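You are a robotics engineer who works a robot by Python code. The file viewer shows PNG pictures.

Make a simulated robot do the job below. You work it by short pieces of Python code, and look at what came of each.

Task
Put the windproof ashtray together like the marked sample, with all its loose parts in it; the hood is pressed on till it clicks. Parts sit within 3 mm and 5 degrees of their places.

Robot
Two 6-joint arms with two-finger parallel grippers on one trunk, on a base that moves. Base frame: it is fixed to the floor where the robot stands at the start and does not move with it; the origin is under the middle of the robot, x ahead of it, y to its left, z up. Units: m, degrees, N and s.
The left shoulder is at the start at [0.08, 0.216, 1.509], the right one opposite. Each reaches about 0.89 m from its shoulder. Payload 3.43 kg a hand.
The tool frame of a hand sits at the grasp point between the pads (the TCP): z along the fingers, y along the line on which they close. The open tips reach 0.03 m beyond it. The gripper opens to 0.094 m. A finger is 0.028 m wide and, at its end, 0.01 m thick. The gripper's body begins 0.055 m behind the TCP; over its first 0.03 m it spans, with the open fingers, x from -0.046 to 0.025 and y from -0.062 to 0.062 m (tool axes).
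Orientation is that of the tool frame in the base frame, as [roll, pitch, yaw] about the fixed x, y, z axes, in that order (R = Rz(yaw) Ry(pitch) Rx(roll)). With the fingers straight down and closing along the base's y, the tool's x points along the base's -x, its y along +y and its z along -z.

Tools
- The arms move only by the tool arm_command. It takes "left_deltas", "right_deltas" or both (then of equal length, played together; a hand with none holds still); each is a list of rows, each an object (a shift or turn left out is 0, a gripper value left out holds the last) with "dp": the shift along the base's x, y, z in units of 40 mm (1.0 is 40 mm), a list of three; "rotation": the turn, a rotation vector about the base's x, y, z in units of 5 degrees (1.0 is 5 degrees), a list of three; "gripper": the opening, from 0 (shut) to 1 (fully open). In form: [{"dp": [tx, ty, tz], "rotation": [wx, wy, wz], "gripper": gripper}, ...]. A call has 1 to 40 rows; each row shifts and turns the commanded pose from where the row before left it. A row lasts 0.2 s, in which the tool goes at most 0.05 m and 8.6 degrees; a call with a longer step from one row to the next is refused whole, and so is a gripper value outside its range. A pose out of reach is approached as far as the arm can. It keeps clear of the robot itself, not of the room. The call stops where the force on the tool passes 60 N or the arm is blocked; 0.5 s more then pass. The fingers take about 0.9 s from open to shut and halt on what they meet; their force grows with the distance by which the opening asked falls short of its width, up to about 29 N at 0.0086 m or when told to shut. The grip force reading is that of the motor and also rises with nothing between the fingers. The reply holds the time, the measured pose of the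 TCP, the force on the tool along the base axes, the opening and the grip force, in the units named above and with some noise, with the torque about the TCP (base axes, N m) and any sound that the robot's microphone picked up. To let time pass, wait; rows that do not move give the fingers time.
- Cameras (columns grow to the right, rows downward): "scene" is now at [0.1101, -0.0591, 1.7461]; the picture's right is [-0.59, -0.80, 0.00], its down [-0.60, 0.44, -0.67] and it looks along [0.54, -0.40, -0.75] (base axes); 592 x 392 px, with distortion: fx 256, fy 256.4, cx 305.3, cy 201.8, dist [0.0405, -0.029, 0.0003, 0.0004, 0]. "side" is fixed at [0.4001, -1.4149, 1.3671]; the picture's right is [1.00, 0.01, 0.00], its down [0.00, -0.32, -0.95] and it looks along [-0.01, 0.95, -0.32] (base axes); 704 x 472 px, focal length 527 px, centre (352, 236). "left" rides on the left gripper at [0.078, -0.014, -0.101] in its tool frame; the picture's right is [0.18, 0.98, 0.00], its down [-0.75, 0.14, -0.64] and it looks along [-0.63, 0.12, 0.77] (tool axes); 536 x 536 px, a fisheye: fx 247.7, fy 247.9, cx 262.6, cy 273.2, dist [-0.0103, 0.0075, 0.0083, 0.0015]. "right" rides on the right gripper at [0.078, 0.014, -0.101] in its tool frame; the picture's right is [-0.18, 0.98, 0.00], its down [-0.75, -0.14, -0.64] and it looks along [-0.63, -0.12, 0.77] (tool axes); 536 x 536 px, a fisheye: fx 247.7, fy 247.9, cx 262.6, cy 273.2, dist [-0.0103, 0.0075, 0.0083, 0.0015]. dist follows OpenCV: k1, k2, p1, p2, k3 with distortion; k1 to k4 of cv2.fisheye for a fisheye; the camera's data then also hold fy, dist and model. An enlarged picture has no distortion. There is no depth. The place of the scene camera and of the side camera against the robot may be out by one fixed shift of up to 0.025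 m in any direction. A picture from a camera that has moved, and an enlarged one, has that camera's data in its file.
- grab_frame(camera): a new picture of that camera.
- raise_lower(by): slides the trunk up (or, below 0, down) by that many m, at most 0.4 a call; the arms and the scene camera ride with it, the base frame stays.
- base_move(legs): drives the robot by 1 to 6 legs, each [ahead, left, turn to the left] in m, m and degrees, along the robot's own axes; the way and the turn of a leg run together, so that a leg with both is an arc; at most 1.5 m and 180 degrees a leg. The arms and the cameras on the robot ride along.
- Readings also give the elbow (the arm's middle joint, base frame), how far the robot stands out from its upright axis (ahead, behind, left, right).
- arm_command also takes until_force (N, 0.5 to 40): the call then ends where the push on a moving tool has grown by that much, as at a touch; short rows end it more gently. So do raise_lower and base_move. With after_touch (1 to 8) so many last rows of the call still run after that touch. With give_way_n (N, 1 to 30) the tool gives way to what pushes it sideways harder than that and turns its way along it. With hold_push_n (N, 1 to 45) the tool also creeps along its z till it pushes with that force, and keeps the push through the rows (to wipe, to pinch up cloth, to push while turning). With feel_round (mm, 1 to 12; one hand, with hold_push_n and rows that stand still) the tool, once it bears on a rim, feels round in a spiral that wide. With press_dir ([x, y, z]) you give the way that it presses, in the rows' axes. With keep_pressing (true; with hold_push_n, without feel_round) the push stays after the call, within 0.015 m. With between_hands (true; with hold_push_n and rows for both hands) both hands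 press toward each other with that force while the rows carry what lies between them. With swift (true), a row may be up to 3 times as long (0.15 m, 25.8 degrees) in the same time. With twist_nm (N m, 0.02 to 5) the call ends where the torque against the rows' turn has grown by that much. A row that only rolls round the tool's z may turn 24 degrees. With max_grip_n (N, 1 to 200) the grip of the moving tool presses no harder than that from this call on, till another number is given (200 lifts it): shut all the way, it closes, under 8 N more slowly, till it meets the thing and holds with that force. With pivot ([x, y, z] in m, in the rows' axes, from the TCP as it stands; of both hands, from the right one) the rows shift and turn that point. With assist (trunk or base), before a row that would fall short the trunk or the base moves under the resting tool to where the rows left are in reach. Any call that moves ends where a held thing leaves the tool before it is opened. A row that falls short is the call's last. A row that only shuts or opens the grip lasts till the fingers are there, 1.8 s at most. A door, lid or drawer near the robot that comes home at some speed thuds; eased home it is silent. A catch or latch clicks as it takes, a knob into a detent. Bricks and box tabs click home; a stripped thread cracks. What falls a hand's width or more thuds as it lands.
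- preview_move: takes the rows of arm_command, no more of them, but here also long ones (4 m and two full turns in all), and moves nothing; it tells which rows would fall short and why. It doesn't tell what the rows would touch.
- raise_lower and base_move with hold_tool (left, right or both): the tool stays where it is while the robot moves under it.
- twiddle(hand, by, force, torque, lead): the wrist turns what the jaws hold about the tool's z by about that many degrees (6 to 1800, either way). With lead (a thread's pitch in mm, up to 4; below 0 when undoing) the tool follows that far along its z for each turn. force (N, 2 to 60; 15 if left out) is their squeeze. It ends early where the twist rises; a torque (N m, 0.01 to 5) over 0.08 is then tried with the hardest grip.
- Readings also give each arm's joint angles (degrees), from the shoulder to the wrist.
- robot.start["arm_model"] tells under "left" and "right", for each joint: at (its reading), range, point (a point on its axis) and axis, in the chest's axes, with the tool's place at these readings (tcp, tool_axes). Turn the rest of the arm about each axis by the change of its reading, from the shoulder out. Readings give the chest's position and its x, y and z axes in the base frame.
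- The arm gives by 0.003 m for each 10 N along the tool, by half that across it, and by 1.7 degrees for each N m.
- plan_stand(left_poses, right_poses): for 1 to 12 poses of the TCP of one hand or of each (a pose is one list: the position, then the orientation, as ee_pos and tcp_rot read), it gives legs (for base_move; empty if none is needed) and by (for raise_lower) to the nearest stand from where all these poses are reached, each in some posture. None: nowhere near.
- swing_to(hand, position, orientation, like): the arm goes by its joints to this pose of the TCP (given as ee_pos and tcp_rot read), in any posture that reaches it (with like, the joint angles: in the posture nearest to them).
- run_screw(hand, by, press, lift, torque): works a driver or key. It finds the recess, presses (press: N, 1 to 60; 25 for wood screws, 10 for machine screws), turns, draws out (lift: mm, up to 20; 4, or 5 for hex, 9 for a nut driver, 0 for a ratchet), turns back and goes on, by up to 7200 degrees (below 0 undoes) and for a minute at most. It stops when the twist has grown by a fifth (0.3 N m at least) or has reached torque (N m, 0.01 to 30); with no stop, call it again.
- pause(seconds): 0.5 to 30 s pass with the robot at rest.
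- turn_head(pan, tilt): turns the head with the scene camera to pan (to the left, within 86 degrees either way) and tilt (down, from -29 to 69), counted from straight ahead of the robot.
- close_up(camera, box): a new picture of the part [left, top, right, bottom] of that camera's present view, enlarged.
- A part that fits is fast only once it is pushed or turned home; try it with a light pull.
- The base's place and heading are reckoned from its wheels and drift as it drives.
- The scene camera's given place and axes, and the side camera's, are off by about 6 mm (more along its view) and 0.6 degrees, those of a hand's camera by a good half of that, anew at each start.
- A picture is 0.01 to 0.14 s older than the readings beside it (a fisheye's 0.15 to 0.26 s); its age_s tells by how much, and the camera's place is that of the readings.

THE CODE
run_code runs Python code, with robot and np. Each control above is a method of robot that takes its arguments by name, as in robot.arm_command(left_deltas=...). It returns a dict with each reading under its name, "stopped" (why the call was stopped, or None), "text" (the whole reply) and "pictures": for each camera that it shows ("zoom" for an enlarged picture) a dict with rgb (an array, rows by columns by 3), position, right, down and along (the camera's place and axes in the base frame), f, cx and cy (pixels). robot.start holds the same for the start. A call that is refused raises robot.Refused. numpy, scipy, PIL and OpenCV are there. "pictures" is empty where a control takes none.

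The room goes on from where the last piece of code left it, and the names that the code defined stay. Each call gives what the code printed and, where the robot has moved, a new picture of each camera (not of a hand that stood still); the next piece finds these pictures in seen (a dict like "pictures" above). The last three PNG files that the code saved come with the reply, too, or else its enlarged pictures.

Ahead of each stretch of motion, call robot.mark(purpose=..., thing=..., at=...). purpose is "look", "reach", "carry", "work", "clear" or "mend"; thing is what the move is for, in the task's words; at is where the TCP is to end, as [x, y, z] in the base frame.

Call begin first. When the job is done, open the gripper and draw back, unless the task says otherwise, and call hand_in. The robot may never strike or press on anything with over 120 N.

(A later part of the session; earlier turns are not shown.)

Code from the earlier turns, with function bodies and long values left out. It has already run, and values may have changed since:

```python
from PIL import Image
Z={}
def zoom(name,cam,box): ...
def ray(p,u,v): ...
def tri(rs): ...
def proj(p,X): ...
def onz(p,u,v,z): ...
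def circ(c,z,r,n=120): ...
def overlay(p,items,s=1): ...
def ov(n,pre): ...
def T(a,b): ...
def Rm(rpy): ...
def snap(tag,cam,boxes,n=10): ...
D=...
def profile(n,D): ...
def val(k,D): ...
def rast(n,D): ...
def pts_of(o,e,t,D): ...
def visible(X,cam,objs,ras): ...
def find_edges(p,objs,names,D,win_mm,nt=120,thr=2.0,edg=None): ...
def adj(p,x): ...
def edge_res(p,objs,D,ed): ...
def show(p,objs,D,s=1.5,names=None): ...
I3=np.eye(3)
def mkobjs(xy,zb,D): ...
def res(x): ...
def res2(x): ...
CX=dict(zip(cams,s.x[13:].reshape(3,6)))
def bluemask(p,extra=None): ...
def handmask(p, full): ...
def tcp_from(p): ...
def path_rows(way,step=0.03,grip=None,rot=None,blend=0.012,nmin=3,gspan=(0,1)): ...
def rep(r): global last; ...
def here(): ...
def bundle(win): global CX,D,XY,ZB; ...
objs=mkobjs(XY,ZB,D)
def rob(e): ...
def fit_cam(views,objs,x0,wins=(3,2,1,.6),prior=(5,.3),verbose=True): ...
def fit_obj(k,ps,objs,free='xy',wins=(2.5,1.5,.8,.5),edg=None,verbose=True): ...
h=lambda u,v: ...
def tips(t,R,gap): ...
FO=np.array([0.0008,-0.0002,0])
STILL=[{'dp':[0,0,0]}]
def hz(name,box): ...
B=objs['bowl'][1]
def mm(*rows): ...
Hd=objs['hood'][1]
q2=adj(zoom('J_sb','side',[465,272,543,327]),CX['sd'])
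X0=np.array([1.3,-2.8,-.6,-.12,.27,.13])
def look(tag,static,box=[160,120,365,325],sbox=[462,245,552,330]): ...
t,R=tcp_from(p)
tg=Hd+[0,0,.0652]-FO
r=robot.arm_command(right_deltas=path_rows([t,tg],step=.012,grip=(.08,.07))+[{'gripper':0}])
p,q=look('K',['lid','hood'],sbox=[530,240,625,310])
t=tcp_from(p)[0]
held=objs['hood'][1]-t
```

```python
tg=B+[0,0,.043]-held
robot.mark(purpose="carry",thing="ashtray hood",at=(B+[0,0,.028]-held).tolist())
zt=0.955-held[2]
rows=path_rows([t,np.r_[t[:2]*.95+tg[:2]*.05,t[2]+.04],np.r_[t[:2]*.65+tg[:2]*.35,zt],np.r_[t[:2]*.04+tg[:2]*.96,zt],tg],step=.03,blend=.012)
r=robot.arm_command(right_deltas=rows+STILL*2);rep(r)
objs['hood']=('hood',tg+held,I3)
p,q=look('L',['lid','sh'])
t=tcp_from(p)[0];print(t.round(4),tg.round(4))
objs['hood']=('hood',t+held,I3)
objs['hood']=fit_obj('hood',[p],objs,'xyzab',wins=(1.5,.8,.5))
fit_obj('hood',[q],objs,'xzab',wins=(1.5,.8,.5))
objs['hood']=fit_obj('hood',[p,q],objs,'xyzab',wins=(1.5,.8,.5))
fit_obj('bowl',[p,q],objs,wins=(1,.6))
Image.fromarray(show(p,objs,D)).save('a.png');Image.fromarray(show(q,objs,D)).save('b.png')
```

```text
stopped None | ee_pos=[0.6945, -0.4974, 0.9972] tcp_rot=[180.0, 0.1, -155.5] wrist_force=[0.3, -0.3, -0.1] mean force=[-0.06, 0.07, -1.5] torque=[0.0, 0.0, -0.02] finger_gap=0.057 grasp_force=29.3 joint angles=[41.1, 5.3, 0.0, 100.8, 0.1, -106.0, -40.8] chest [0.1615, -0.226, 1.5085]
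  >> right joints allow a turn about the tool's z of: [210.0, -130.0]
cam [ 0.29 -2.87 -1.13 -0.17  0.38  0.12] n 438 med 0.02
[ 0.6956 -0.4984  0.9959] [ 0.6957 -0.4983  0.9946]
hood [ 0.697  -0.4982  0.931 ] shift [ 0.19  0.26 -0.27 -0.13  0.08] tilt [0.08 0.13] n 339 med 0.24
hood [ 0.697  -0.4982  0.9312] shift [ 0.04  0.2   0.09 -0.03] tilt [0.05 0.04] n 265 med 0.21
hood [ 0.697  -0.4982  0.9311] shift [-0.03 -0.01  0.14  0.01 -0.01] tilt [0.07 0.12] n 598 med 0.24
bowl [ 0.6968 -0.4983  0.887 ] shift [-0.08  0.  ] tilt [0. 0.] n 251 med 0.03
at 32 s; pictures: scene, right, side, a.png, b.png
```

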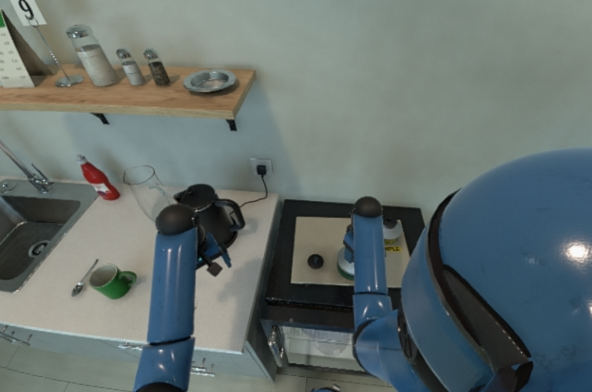

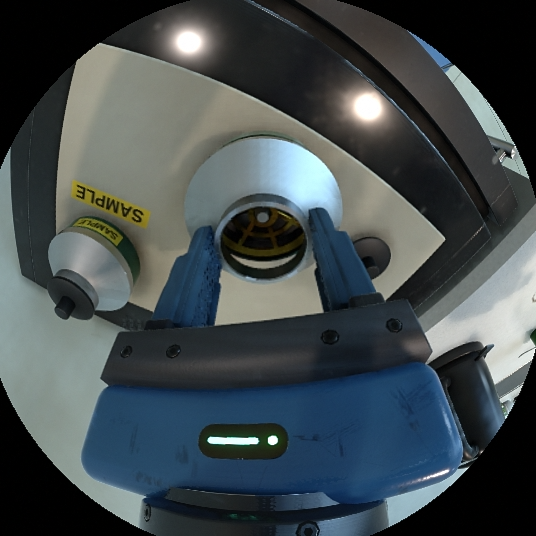

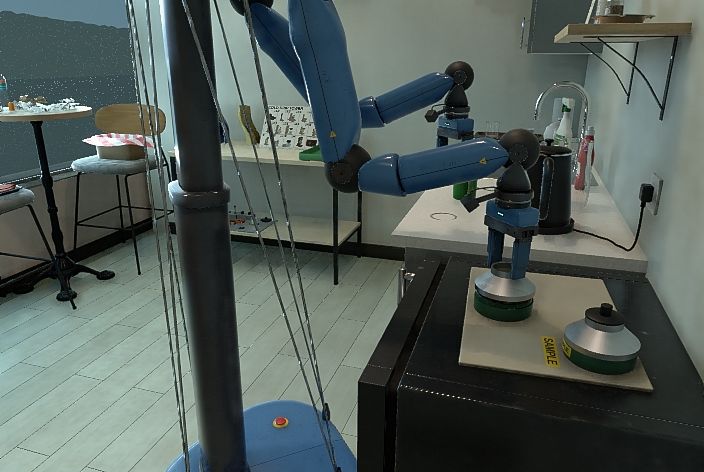

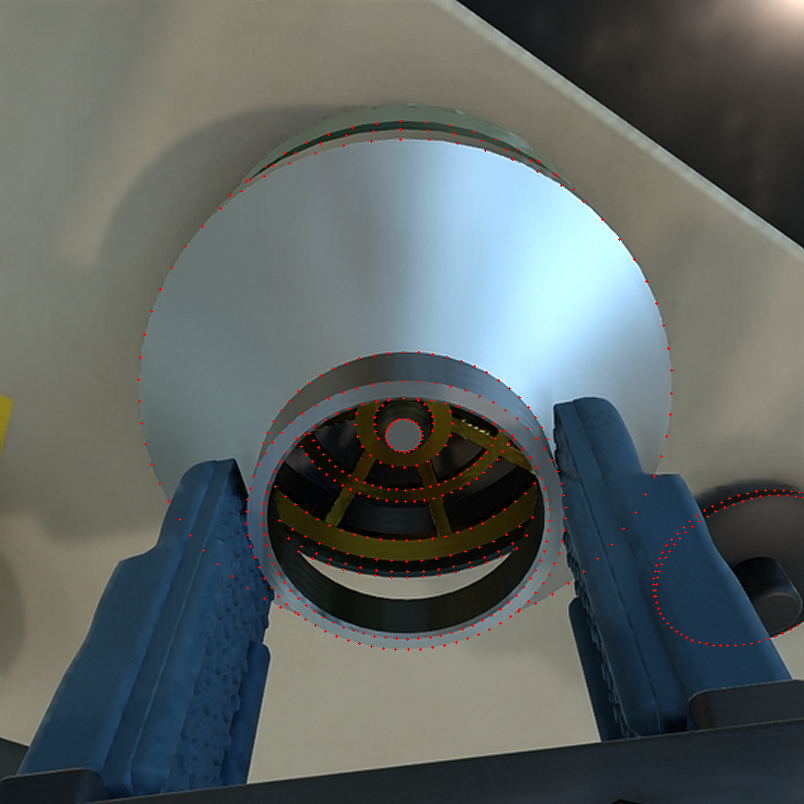

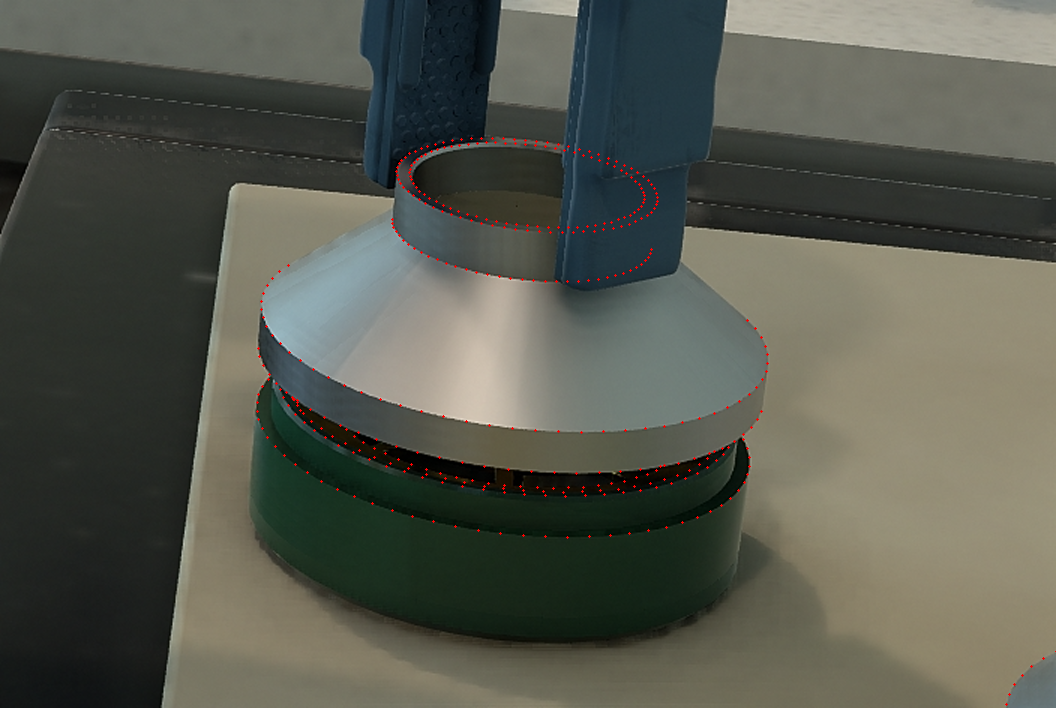

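```python
held=objs['hood'][1]-t
robot.mark(purpose="work",thing="ashtray hood",at=(B+[0,0,.028]-held).tolist())
rows=mm([-.2,-.1,-4],[0,0,-4],[0,0,-3],*[[0,0,-2]]*3,*[[0,0,-1.5]]*7)
r=robot.arm_command(right_deltas=rows,until_force=30);rep(r)
objs['hood']=('hood',B+[0,0,.029],I3)
p,q=look('M',['lid','sh'])
t=tcp_from(p)[0];print(t.round(4),(t+held).round(4))
objs['hood']=fit_obj('hood',[q],objs,'xzab')
fit_obj('hood',[p],objs,'xyzab')
Image.fromarray(np.hstack([show(p,objs,D,1)[:472],show(q,objs,D,1)])).save('a.png');Image.fromarray(q['rgb']).save('b.png')
```

```text
stopped None | ee_pos=[0.6941, -0.4973, 0.9807] tcp_rot=[-179.9, 0.4, -155.7] wrist_force=[-1.5, -0.7, 19.4] torque=[0.13, 0.11, -0.12] finger_gap=0.057 grasp_force=28.9 joint angles=[41.2, 5.1, 0.0, 97.4, 0.2, -102.3, -40.7] chest [0.1571, -0.2255, 1.509]
  >> right joints allow a turn about the tool's z of: [210.0, -130.0]
  >> heard: snap
cam [ 1.88 -1.68 -1.16 -0.18  0.34  0.13] n 415 med 0.07
[ 0.6956 -0.4983  0.9779] [ 0.697  -0.4981  0.9131]
hood [ 0.6969 -0.4983  0.915 ] shift [ 0.05 -0.94  0.01  0.03] tilt [ 0.03 -0.01] n 252 med 0.01
hood [ 0.6969 -0.4982  0.9149] shift [-0.01  0.05 -0.1  -0.14  0.03] tilt [0.06 0.14] n 330 med 0.22
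at 34 s; pictures: scene, right, side, a.png, b.png
```

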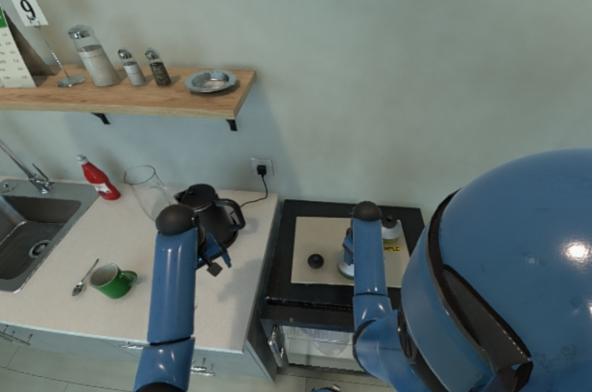

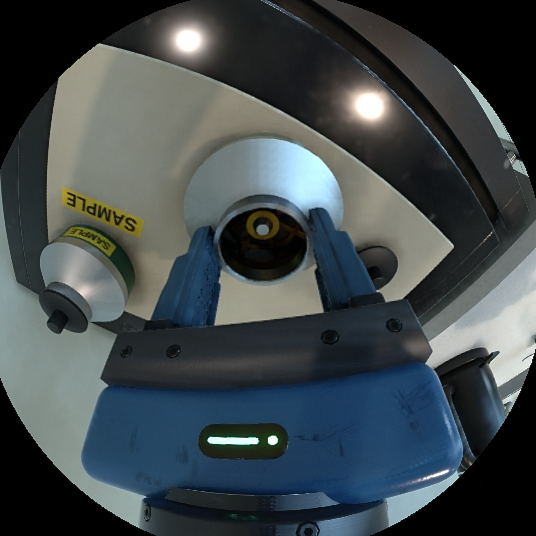

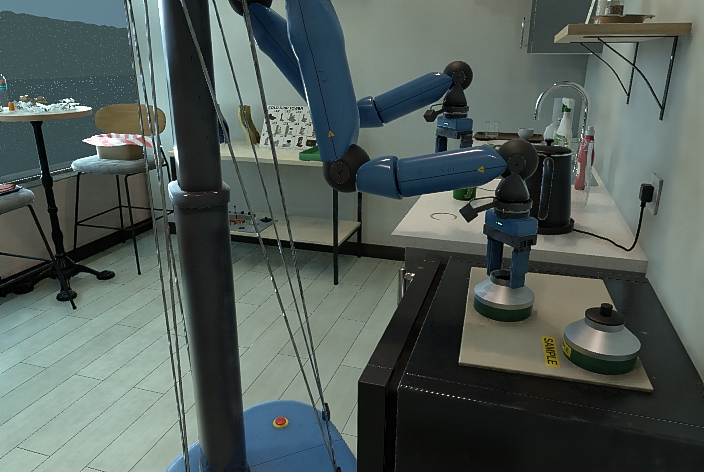

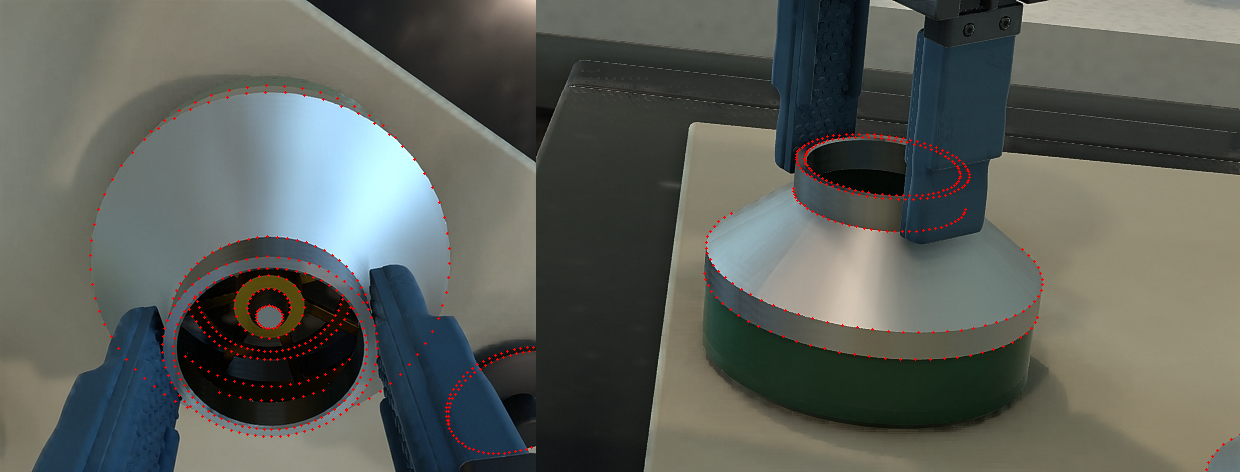

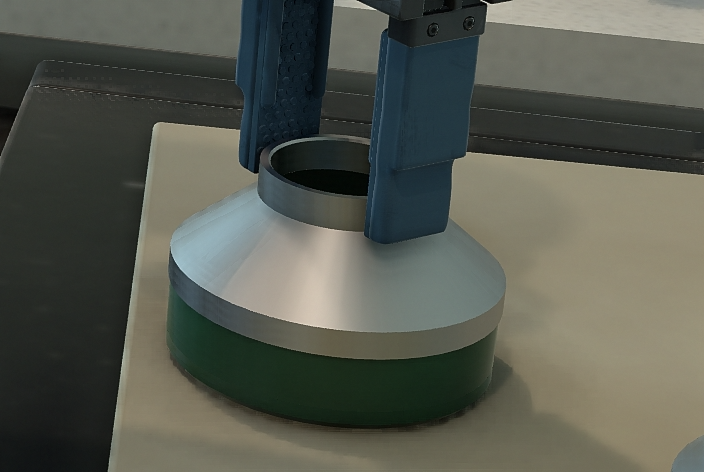

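```python
robot.mark(purpose="work",thing="ashtray hood",at=[.6956,-.4984,.984])
r=robot.arm_command(right_deltas=mm([0,0,5],[0,0,5],[0,0,4],[0,0,2.5])+STILL*2);rep(r)
q=zoom('N_sd','side',[462,245,552,330]);bluemask(q);q=adj(q,CX['sd'])
o2=dict(objs);o2['hood']=('hood',B+[0,0,.032],I3)
o2['hood']=fit_obj('hood',[q],o2,'xzab',wins=(3,2,1,.5))
Image.fromarray(np.hstack([Z['M_sd']['rgb'],q['rgb']])).save('b.png')
```

```text
stopped None | ee_pos=[0.6953, -0.4973, 0.9844] tcp_rot=[180.0, 0.1, -155.3] wrist_force=[-0.2, 0.1, -8.9] mean force=[0.06, -0.12, -8.48] torque=[-0.02, -0.01, 0.04] finger_gap=0.057 grasp_force=28.7 joint angles=[41.1, 5.1, 0.0, 98.6, 0.1, -103.6, -40.9] chest [0.1621, -0.2272, 1.5084]
  >> right joints allow a turn about the tool's z of: [210.0, -130.0]
hood [ 0.6977 -0.4983  0.9186] shift [ 0.8  -0.4   0.09  0.22] tilt [ 0.22 -0.09] n 246 med 0.07
at 36 s; pictures: scene, right, left, side, b.png
```

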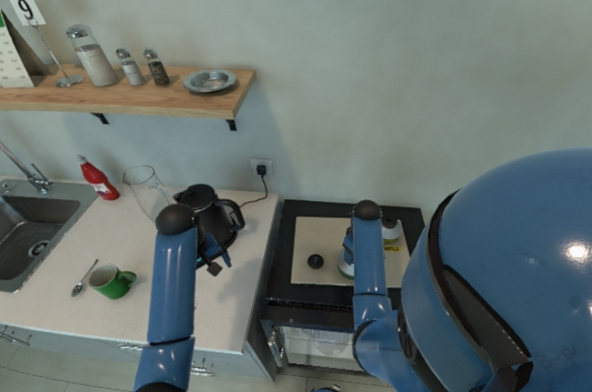

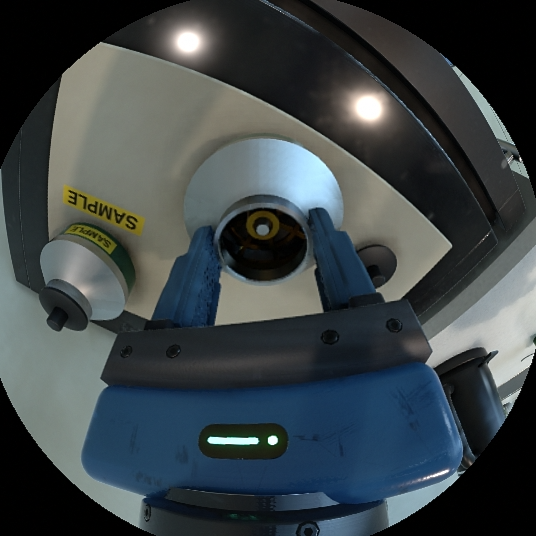

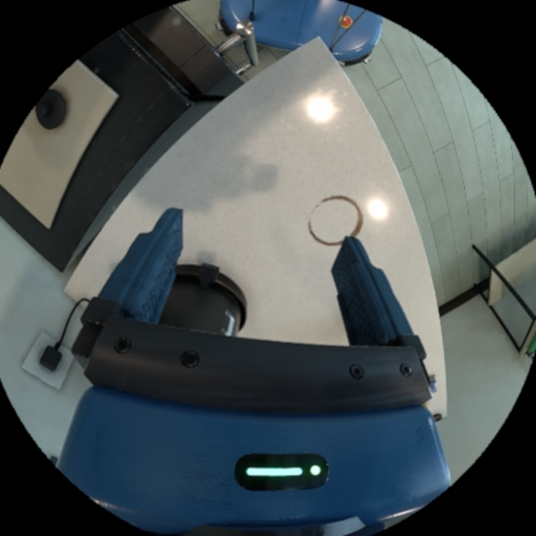

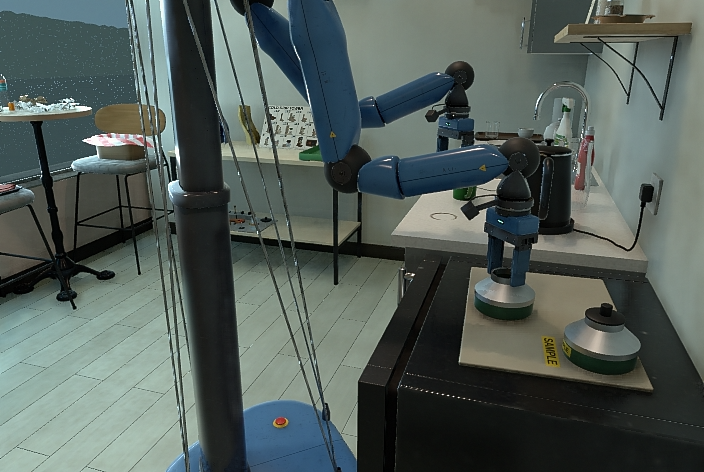

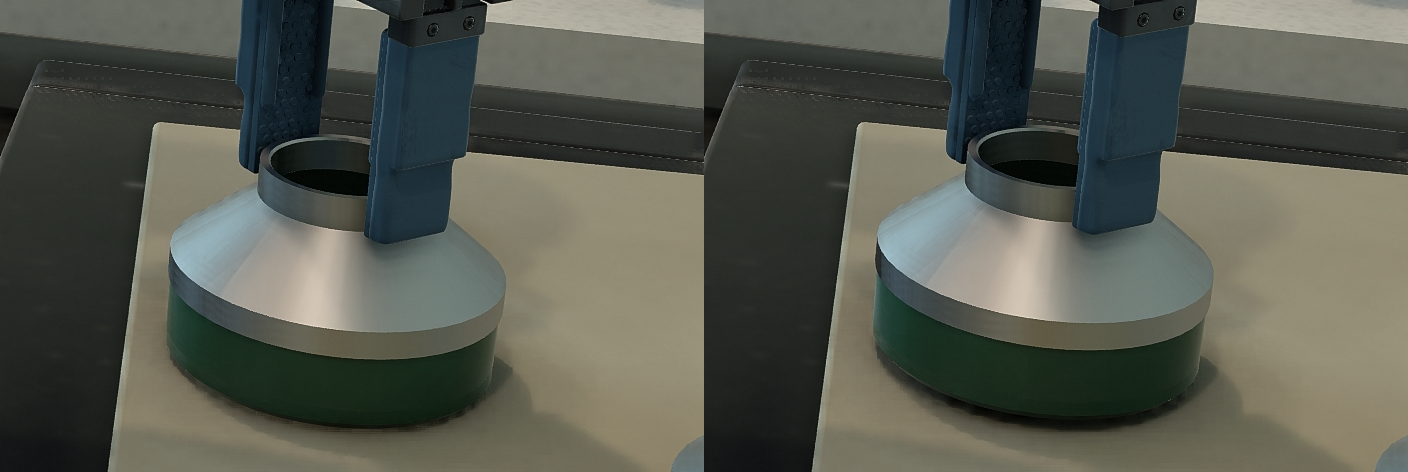

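```python
robot.mark(purpose="carry",thing="ashtray",at=[.6956,-.4984,.979])
r=robot.arm_command(right_deltas=mm([0,0,-2.5],[0,0,-2.5],[0,0,-1.5]));rep(r)
assert r['right_wrist_force'][2]>-5
t,R=here();t=t+X0[:3]/1000;print(t)
Ld=objs['lid'][1];tg=Ld+[0,0,.067]-FO
robot.mark(purpose="clear",thing="ashtray hood",at=[t[0],t[1],1.005])
r=robot.arm_command(right_deltas=[{'gripper':.074/.094}]);rep(r)
robot.mark(purpose="reach",thing="ashtray lid",at=(Ld+[0,0,.043]-FO).tolist())
r=robot.arm_command(right_deltas=path_rows([t,np.r_[t[:2],1.014],np.r_[tg[:2]*.8+t[:2]*.2,1.0],tg],step=.028,blend=.009,grip=(.074,.038),gspan=(.35,.85))+STILL*2);rep(r)
p,q=look('O',['lid'],sbox=[462,235,562,330])
t=tcp_from(p)[0];print(t.round(4),tg.round(4))
fit_obj('lid',[p],objs)
objs['hood']=fit_obj('hood',[q],objs,'xy')
Image.fromarray(np.hstack([show(p,objs,D,1)[:472],show(q,objs,D,1)])).save('a.png')
```

```text
stopped None | ee_pos=[0.6942, -0.4971, 0.9804] tcp_rot=[-179.9, 0.2, -155.3] wrist_force=[3.0, 0.2, 0.8] torque=[0.03, 0.02, -0.02] finger_gap=0.057 grasp_force=29.0 joint angles=[41.0, 4.9, 0.0, 98.1, 0.1, -102.7, -40.8] chest [0.1616, -0.2269, 1.5085]
  >> right joints allow a turn about the tool's z of: [210.0, -130.0]
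[ 0.69718645 -0.49879165  0.97929547]
stopped None | ee_pos=[0.6949, -0.4964, 0.9807] tcp_rot=[-179.9, 0.2, -155.3] wrist_force=[1.1, -0.1, 0.4] mean force=[0.59, 0.04, -0.31] torque=[0.02, 0.0, 0.01] finger_gap=0.0742 grasp_force=0.1 joint angles=[41.0, 5.0, 0.0, 98.1, 0.1, -102.9, -40.8] chest [0.1603, -0.2268, 1.5072]
  >> right joints allow a turn about the tool's z of: [210.0, -130.0]
stopped None | ee_pos=[0.735, -0.3714, 0.9539] tcp_rot=[-179.9, 0.2, -155.5] wrist_force=[-0.3, -0.1, 0.3] mean force=[0.21, -0.09, -0.08] torque=[0.01, -0.02, 0.0] finger_gap=0.0379 grasp_force=0.0 joint angles=[22.2, 8.6, 0.0, 88.9, -0.1, -97.3, -22.0] chest [0.1602, -0.2268, 1.5072]
  >> right joints allow a turn about the tool's z of: [190.0, -150.0]
cam [ 0.97 -3.15 -2.03 -0.12  0.31  0.13] n 129 med 0.18
[ 0.7358 -0.3723  0.9527] [ 0.7377 -0.3734  0.954 ]
lid [ 0.7384 -0.3736  0.887 ] shift [-0.03 -0.01] tilt [0. 0.] n 121 med 0.2
hood [ 0.6975 -0.4979  0.915 ] shift [0.6  0.41] tilt [ 0.03 -0.01] n 401 med 0.24
at 42 s; pictures: scene, right, side, a.png
```

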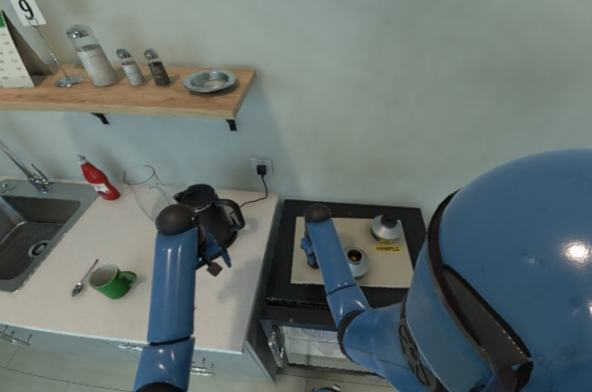

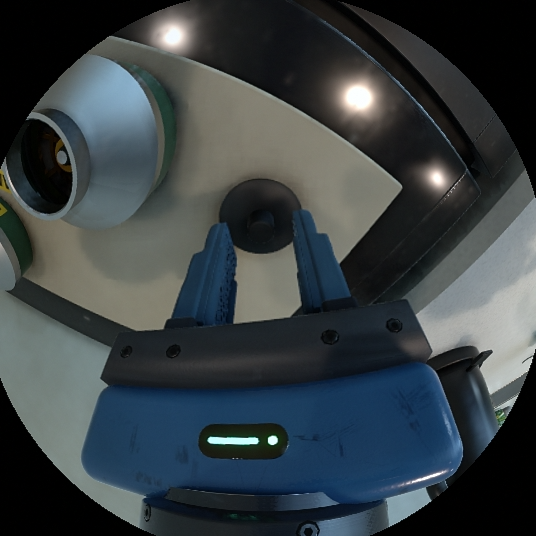

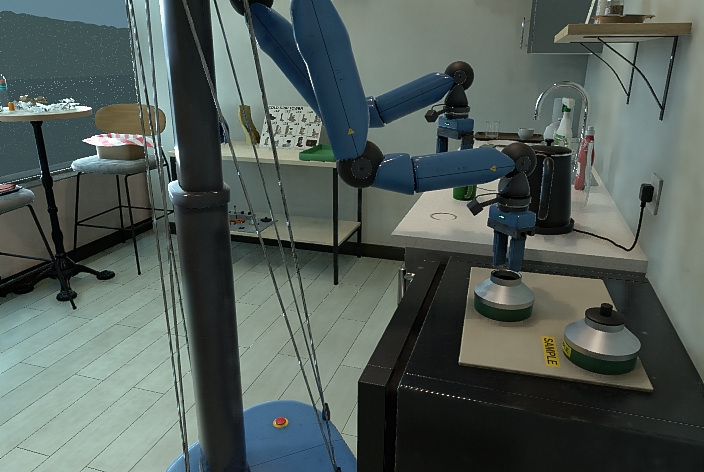

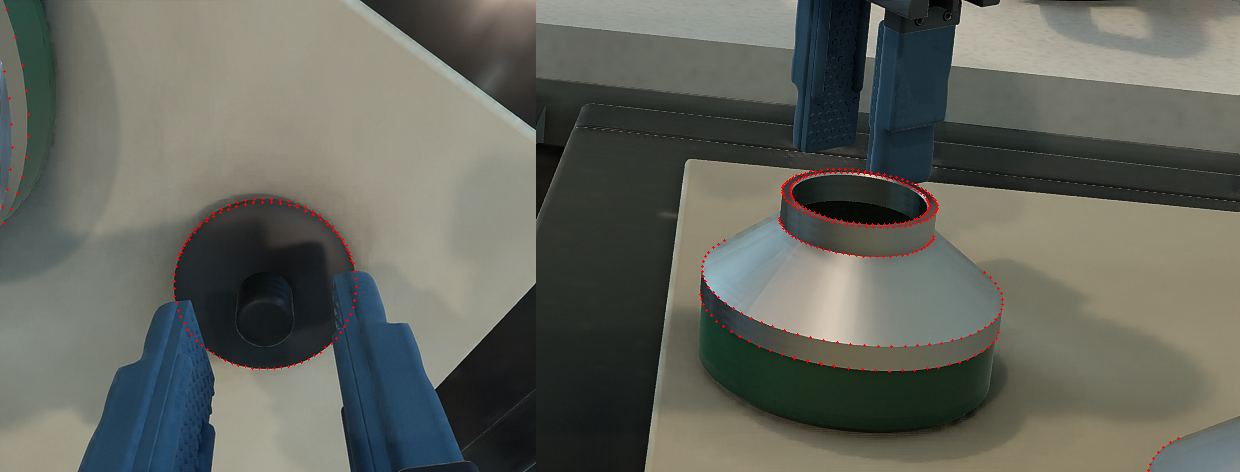

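```python
dB=objs['hood'][1]-objs['bowl'][1];dB[2]=0
for k in ('bowl','liner','grate'): objs[k]=(objs[k][0],objs[k][1]+dB,objs[k][2])
p,q=look('O',['lid','hood'],sbox=[462,235,562,330])
t=tcp_from(p)[0];print(t.round(4))
o=fit_obj('lid',[p],objs)
assert np.linalg.norm(o[1]-Ld)<.002
tg=Ld+[0,0,.0435]-FO
r=robot.arm_command(right_deltas=path_rows([t,tg],step=.012,grip=(.038,.03))+[{'gripper':0}]);rep(r)
p,q=look('P',['hood'],sbox=[462,235,562,330])
objs['lid']=fit_obj('lid',[p],objs,'xy',wins=(1.5,.8,.5))
t=tcp_from(p)[0];held=objs['lid'][1]-t;print(t.round(4),held.round(4))
Image.fromarray(np.hstack([show(p,objs,D),show(adj(Z['P_hood'],CX['P']),objs,D)])).save('a.png')
```

```text
cam [ 1.33 -2.89 -2.15 -0.2   0.4   0.15] n 527 med 0.25
[ 0.736  -0.3722  0.9525]
lid [ 0.7384 -0.3735  0.887 ] shift [-0.04  0.03] tilt [0. 0.] n 124 med 0.29
stopped None | ee_pos=[0.7367, -0.3726, 0.9326] tcp_rot=[-179.9, 0.1, -155.5] wrist_force=[0.4, 0.2, 0.4] torque=[-0.01, 0.01, -0.03] finger_gap=0.017 grasp_force=29.1 joint angles=[22.4, 9.0, 0.0, 84.3, 0.0, -93.1, -22.1] chest [0.1602, -0.2268, 1.5072]
  >> right joints allow a turn about the tool's z of: [190.0, -150.0]
cam [ 0.99 -2.11 -1.52 -0.07  0.36  0.13] n 308 med 0.23
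lid [ 0.7383 -0.3731  0.887 ] shift [-0.16  0.44] tilt [0. 0.] n 116 med 0.23
[ 0.7377 -0.373   0.9304] [ 0.0006 -0.0001 -0.0435]
at 44 s; pictures: scene, right, side, a.png
```

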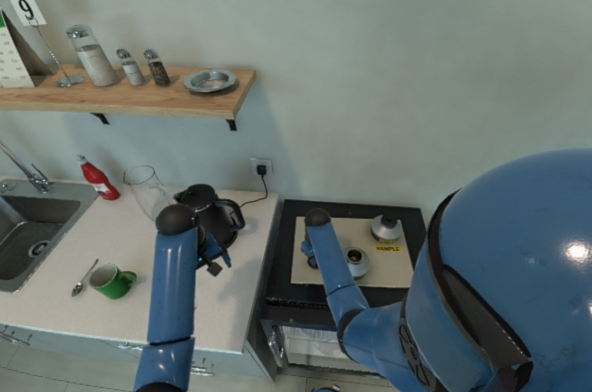

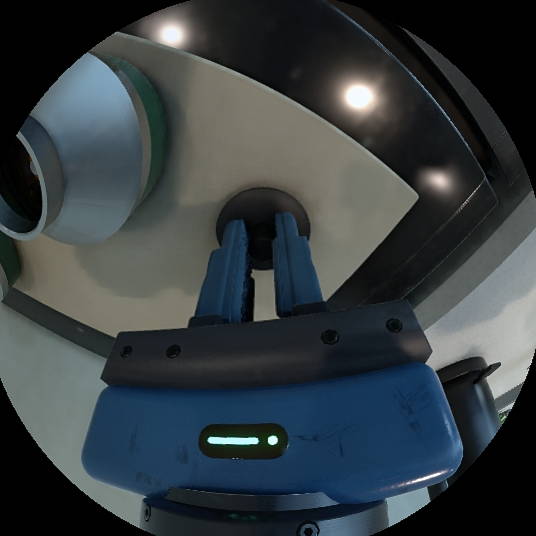

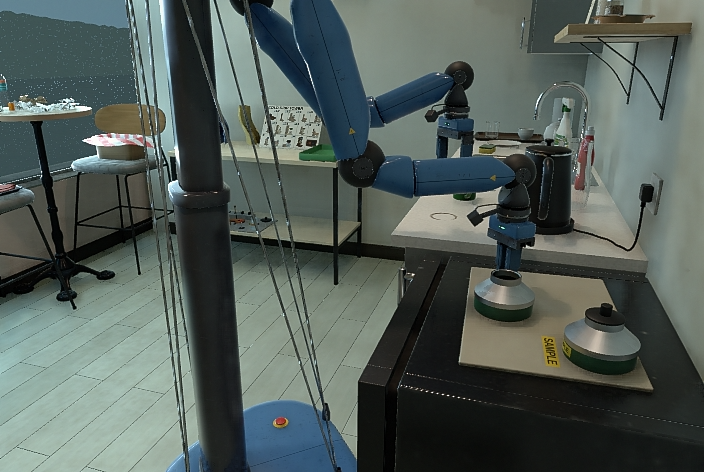

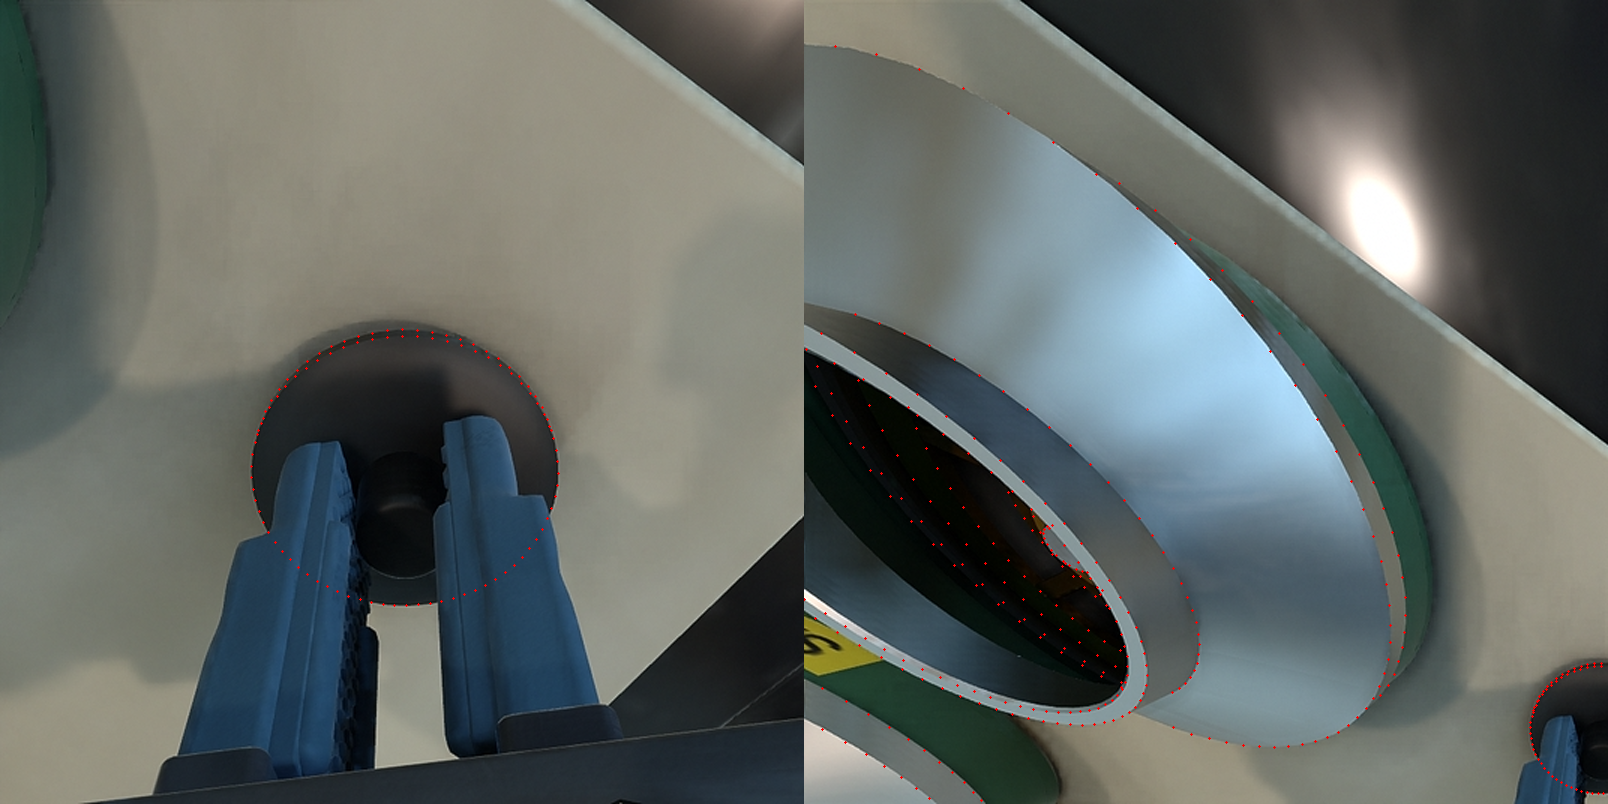

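```python
Hd=objs['hood'][1];tg=Hd+[0,0,.046+.007]-held
robot.mark(purpose="carry",thing="ashtray lid",at=(Hd+[0,0,.039]-held).tolist())
rows=path_rows([t,np.r_[t[:2]*.95+tg[:2]*.05,t[2]+.05],np.r_[t[:2]*.65+tg[:2]*.35,tg[2]+.01],np.r_[t[:2]*.1+tg[:2]*.9,tg[2]+.009],tg],step=.03,blend=.012)
r=robot.arm_command(right_deltas=rows+STILL*2);rep(r)
objs['lid']=('lid',tg+held,I3)
p,q=look('Q',['hood','sh'],sbox=[465,235,550,305])
t=tcp_from(p)[0];print(t.round(4),tg.round(4))
objs['lid']=('lid',t+held,I3)
objs['lid']=fit_obj('lid',[p],objs,'xyz',wins=(1.5,.8,.5))
objs['lid']=fit_obj('lid',[p,q],objs,'xyzab',wins=(1.5,.8,.5))
objs['hood']=fit_obj('hood',[p,q],objs,wins=(1,.6))
Image.fromarray(show(p,objs,D)).save('a.png');Image.fromarray(show(q,objs,D)).save('b.png')
```

```text
stopped None | ee_pos=[0.6959, -0.4963, 1.0142] tcp_rot=[-179.9, 0.1, -155.5] wrist_force=[-0.7, 0.3, -0.1] mean force=[0.12, -0.28, -0.65] torque=[0.01, 0.03, 0.02] finger_gap=0.017 grasp_force=29.0 joint angles=[41.0, 5.9, 0.0, 102.9, 0.0, -108.7, -40.7] chest [0.1602, -0.2267, 1.5072]
  >> right joints allow a turn about the tool's z of: [210.0, -130.0]
cam [ 0.7  -3.02 -2.32  0.08  0.29  0.11] n 578 med 0.03
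[ 0.6967 -0.4983  1.0119] [ 0.6969 -0.4978  1.0115]
lid [ 0.6972 -0.4984  0.9686] shift [-0.1  -0.01  0.2 ] tilt [0. 0.] n 120 med 0.14
lid [ 0.6971 -0.4985  0.9685] shift [-0.11 -0.06 -0.04 -0.26  0.48] tilt [0.48 0.26] n 256 med 0.24
hood [ 0.6976 -0.498   0.915 ] shift [ 0.05 -0.1 ] tilt [ 0.03 -0.01] n 543 med 0.24
at 47 s; pictures: scene, right, side, a.png, b.png
```

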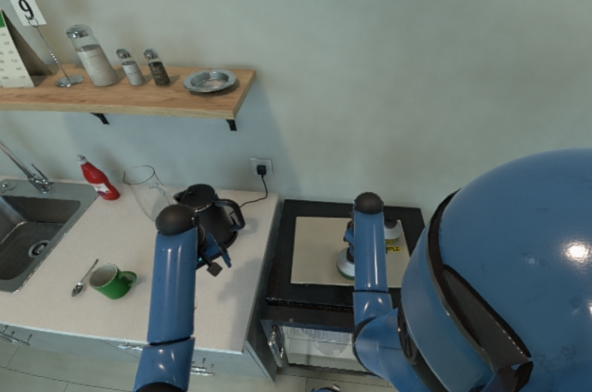

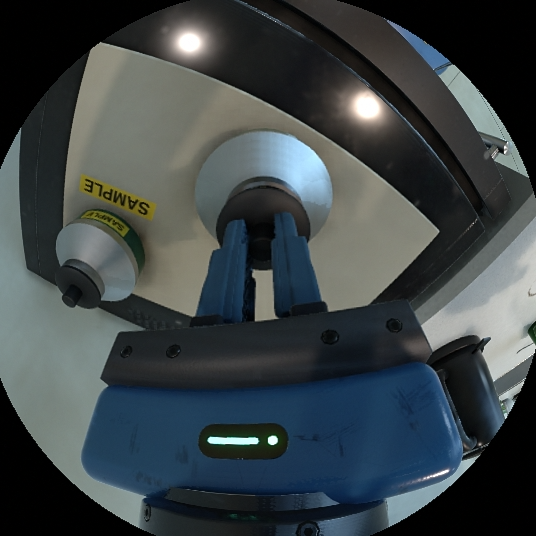

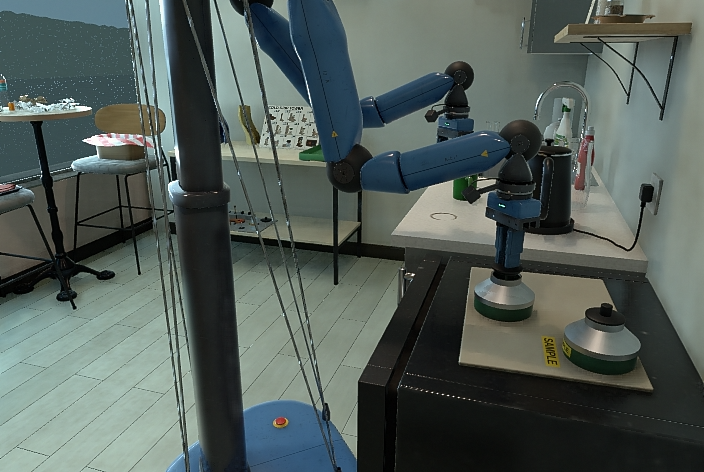

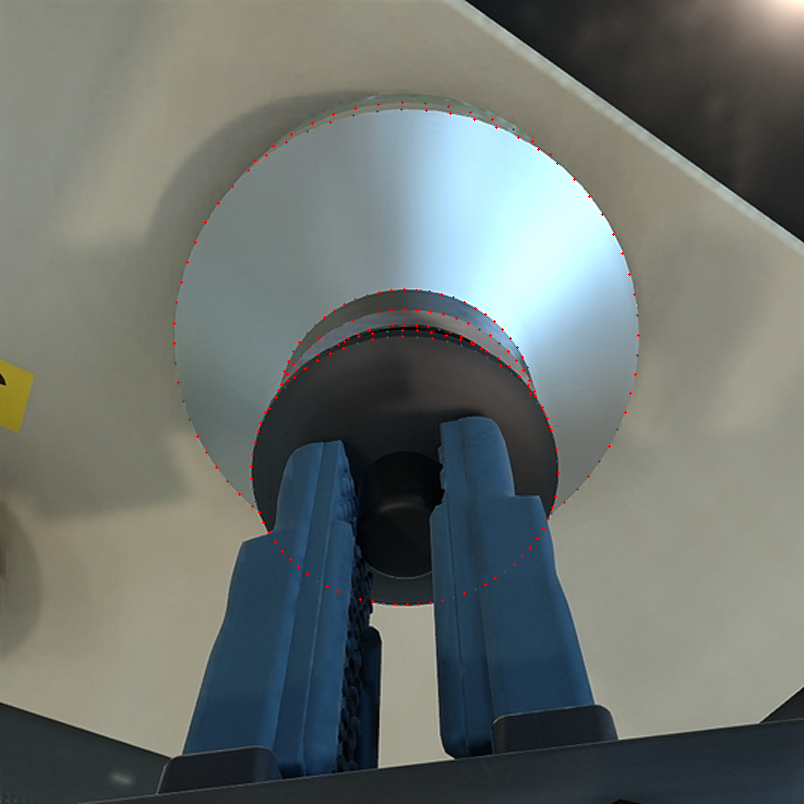

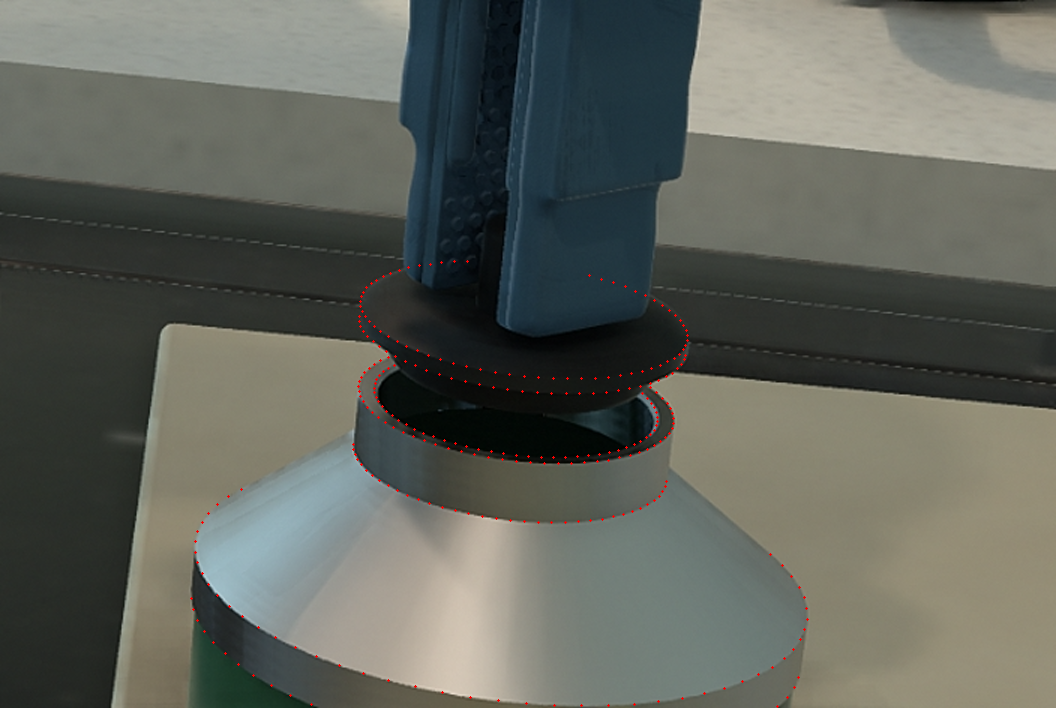

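```python
rows=mm([.4,.5,-4],[0,0,-4],[0,0,-3],[0,0,-2],[0,0,-1.5],*[[0,0,-1]]*4)
r=robot.arm_command(right_deltas=rows,until_force=4);rep(r)
objs['lid']=('lid',objs['hood'][1]+[0,0,.039],I3)
p,q=look('R',['hood','sh'],sbox=[465,235,550,305])
t=tcp_from(p)[0];print(t.round(4),(t+held).round(4))
objs['lid']=fit_obj('lid',[p,q],objs,'xyzab',wins=(1.5,.8,.5))
back=np.array([.625,-.55,1.035])
rows_back=path_rows([t,np.r_[t[:2],1.03],back],step=.028,blend=.01,grip=(.05,.094),gspan=(0,.7))
print(robot.preview_move(right_deltas=rows_back)['text'])
Image.fromarray(np.hstack([show(p,objs,D,1)[:472],show(q,objs,D,1)])).save('a.png')
```

```text
stopped stopped in row 9 (right hand): the force on the tool changed by as much as was asked; the commanded pose now lies on the row's line, as far along as the tool got | ee_pos=[0.6959, -0.4968, 0.9995] tcp_rot=[-179.9, 0.2, -155.5] wrist_force=[0.9, -0.7, 1.5] torque=[0.0, 0.01, 0.02] finger_gap=0.017 grasp_force=29.1 joint angles=[40.9, 5.6, 0.0, 100.7, 0.0, -106.0, -40.7] chest [0.1601, -0.2267, 1.5072]
  >> right joints allow a turn about the tool's z of: [210.0, -130.0]
  >> stopped in row 9 (right hand): the force on the tool changed by as much as was asked; the commanded pose now lies on the row's line, as far along as the tool got
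cam [ 1.59 -2.72 -0.42 -0.06  0.39  0.18] n 504 med 0.02
[ 0.6975 -0.4981  0.9972] [ 0.6981 -0.4981  0.9537]
lid [ 0.6981 -0.4982  0.9539] shift [ 0.52 -0.26 -0.17 -0.19  0.14] tilt [0.14 0.19] n 256 med 0.26
every row is in reach
at 49 s; pictures: scene, right, side, a.png
```

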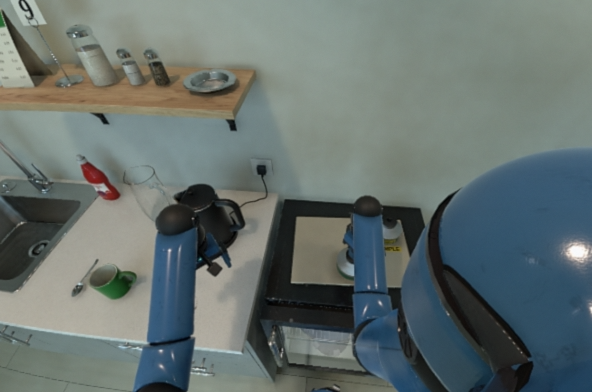

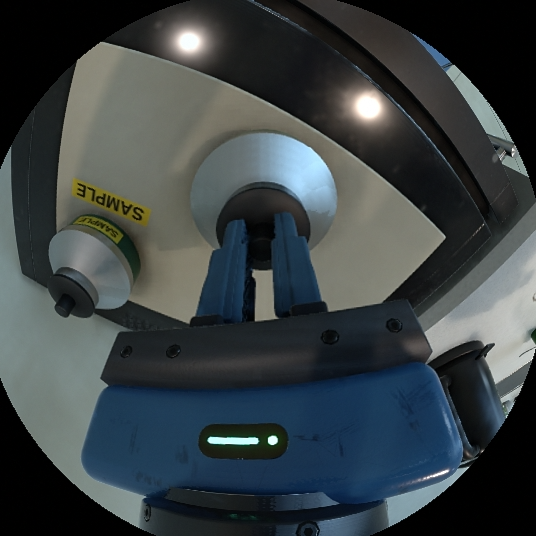

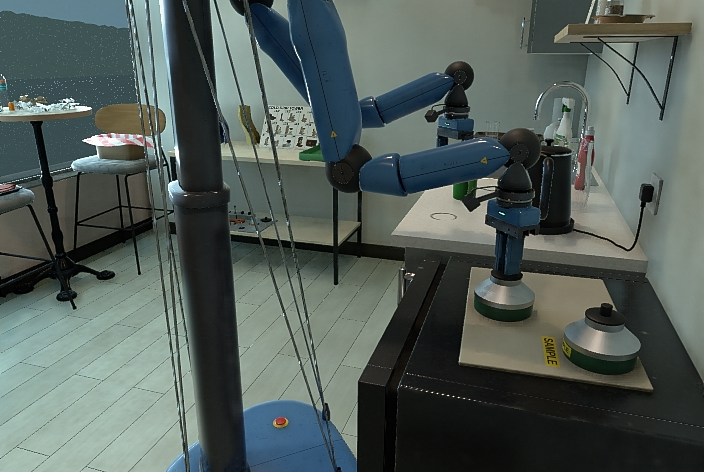

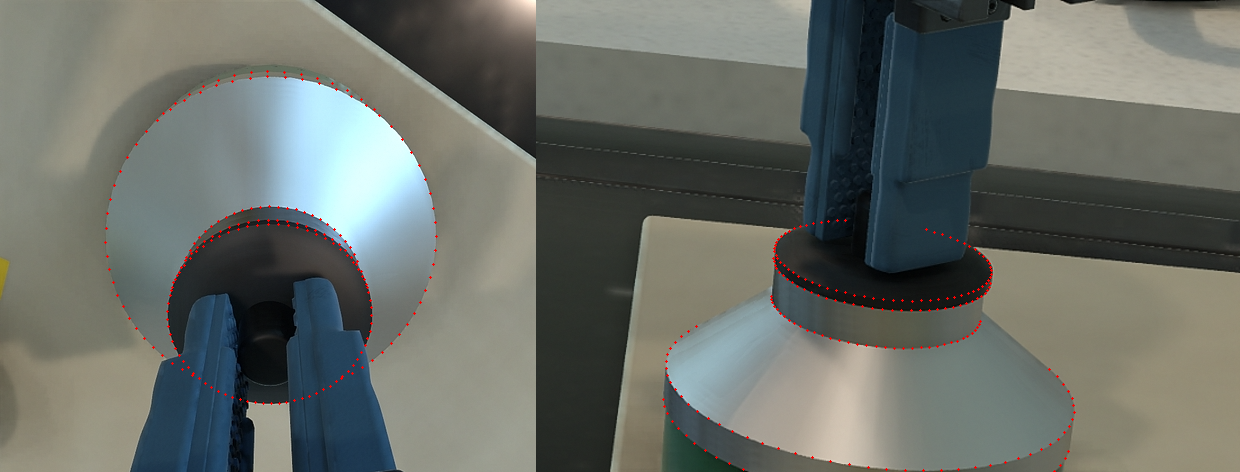

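```python
far=np.array([.57,-.56,1.033])
rf=path_rows([t,np.r_[t[:2],1.03],far],step=.03,blend=.01,grip=(.04,.094),gspan=(0,.7))
if 'every row is in reach' in robot.preview_move(right_deltas=rf)['text']: rows_back,back=rf,far
robot.mark(purpose="clear",thing="ashtray lid",at=back.tolist())
r=robot.arm_command(right_deltas=[{'gripper':.04/.094}]+rows_back);rep(r)
q=adj(zoom('S_sd','side',[460,255,555,328]),CX['sd'])
a=fit_obj('hood',[q],objs,'xzab',wins=(1.5,.8,.5));b=fit_obj('lid',[q],objs,'xzab',wins=(1.5,.8,.5))
q2=adj(zoom('S_all','side',[450,245,660,400]),CX['sd'])
c=fit_obj('sh',[q2],objs,'xz',wins=(1.5,.8,.5));d=fit_obj('sl',[q2],objs,'xz',wins=(1.5,.8,.5))
Image.fromarray(np.hstack([q['rgb'],q2['rgb']])).save('a.png')
```

```text
stopped None | ee_pos=[0.5685, -0.5586, 1.0353] tcp_rot=[179.9, 0.1, -155.5] wrist_force=[-0.2, 0.5, 0.4] torque=[-0.04, 0.0, -0.01] finger_gap=0.0918 grasp_force=0.0 joint angles=[59.6, -7.0, 0.0, 121.1, 0.2, -114.1, -59.3] chest [0.1601, -0.2267, 1.5072]
  >> right joints allow a turn about the tool's z of: [230.0, -110.0]
hood [ 0.6976 -0.498   0.915 ] shift [ 0.04 -0.02  0.   -0.03] tilt [-0.   -0.01] n 199 med 0.01
lid [ 0.6982 -0.4982  0.954 ] shift [0.09 0.11 0.19 0.07] tilt [ 0.21 -0.  ] n 173 med 0.22
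sh [ 0.8092 -0.6724  0.9151] shift [-0.09  0.09] tilt [0. 0.] n 196 med 0.0
sl [ 0.8093 -0.6724  0.9542] shift [-0.03  0.16] tilt [0. 0.] n 169 med 0.01
at 52 s; pictures: scene, right, side, a.png
```

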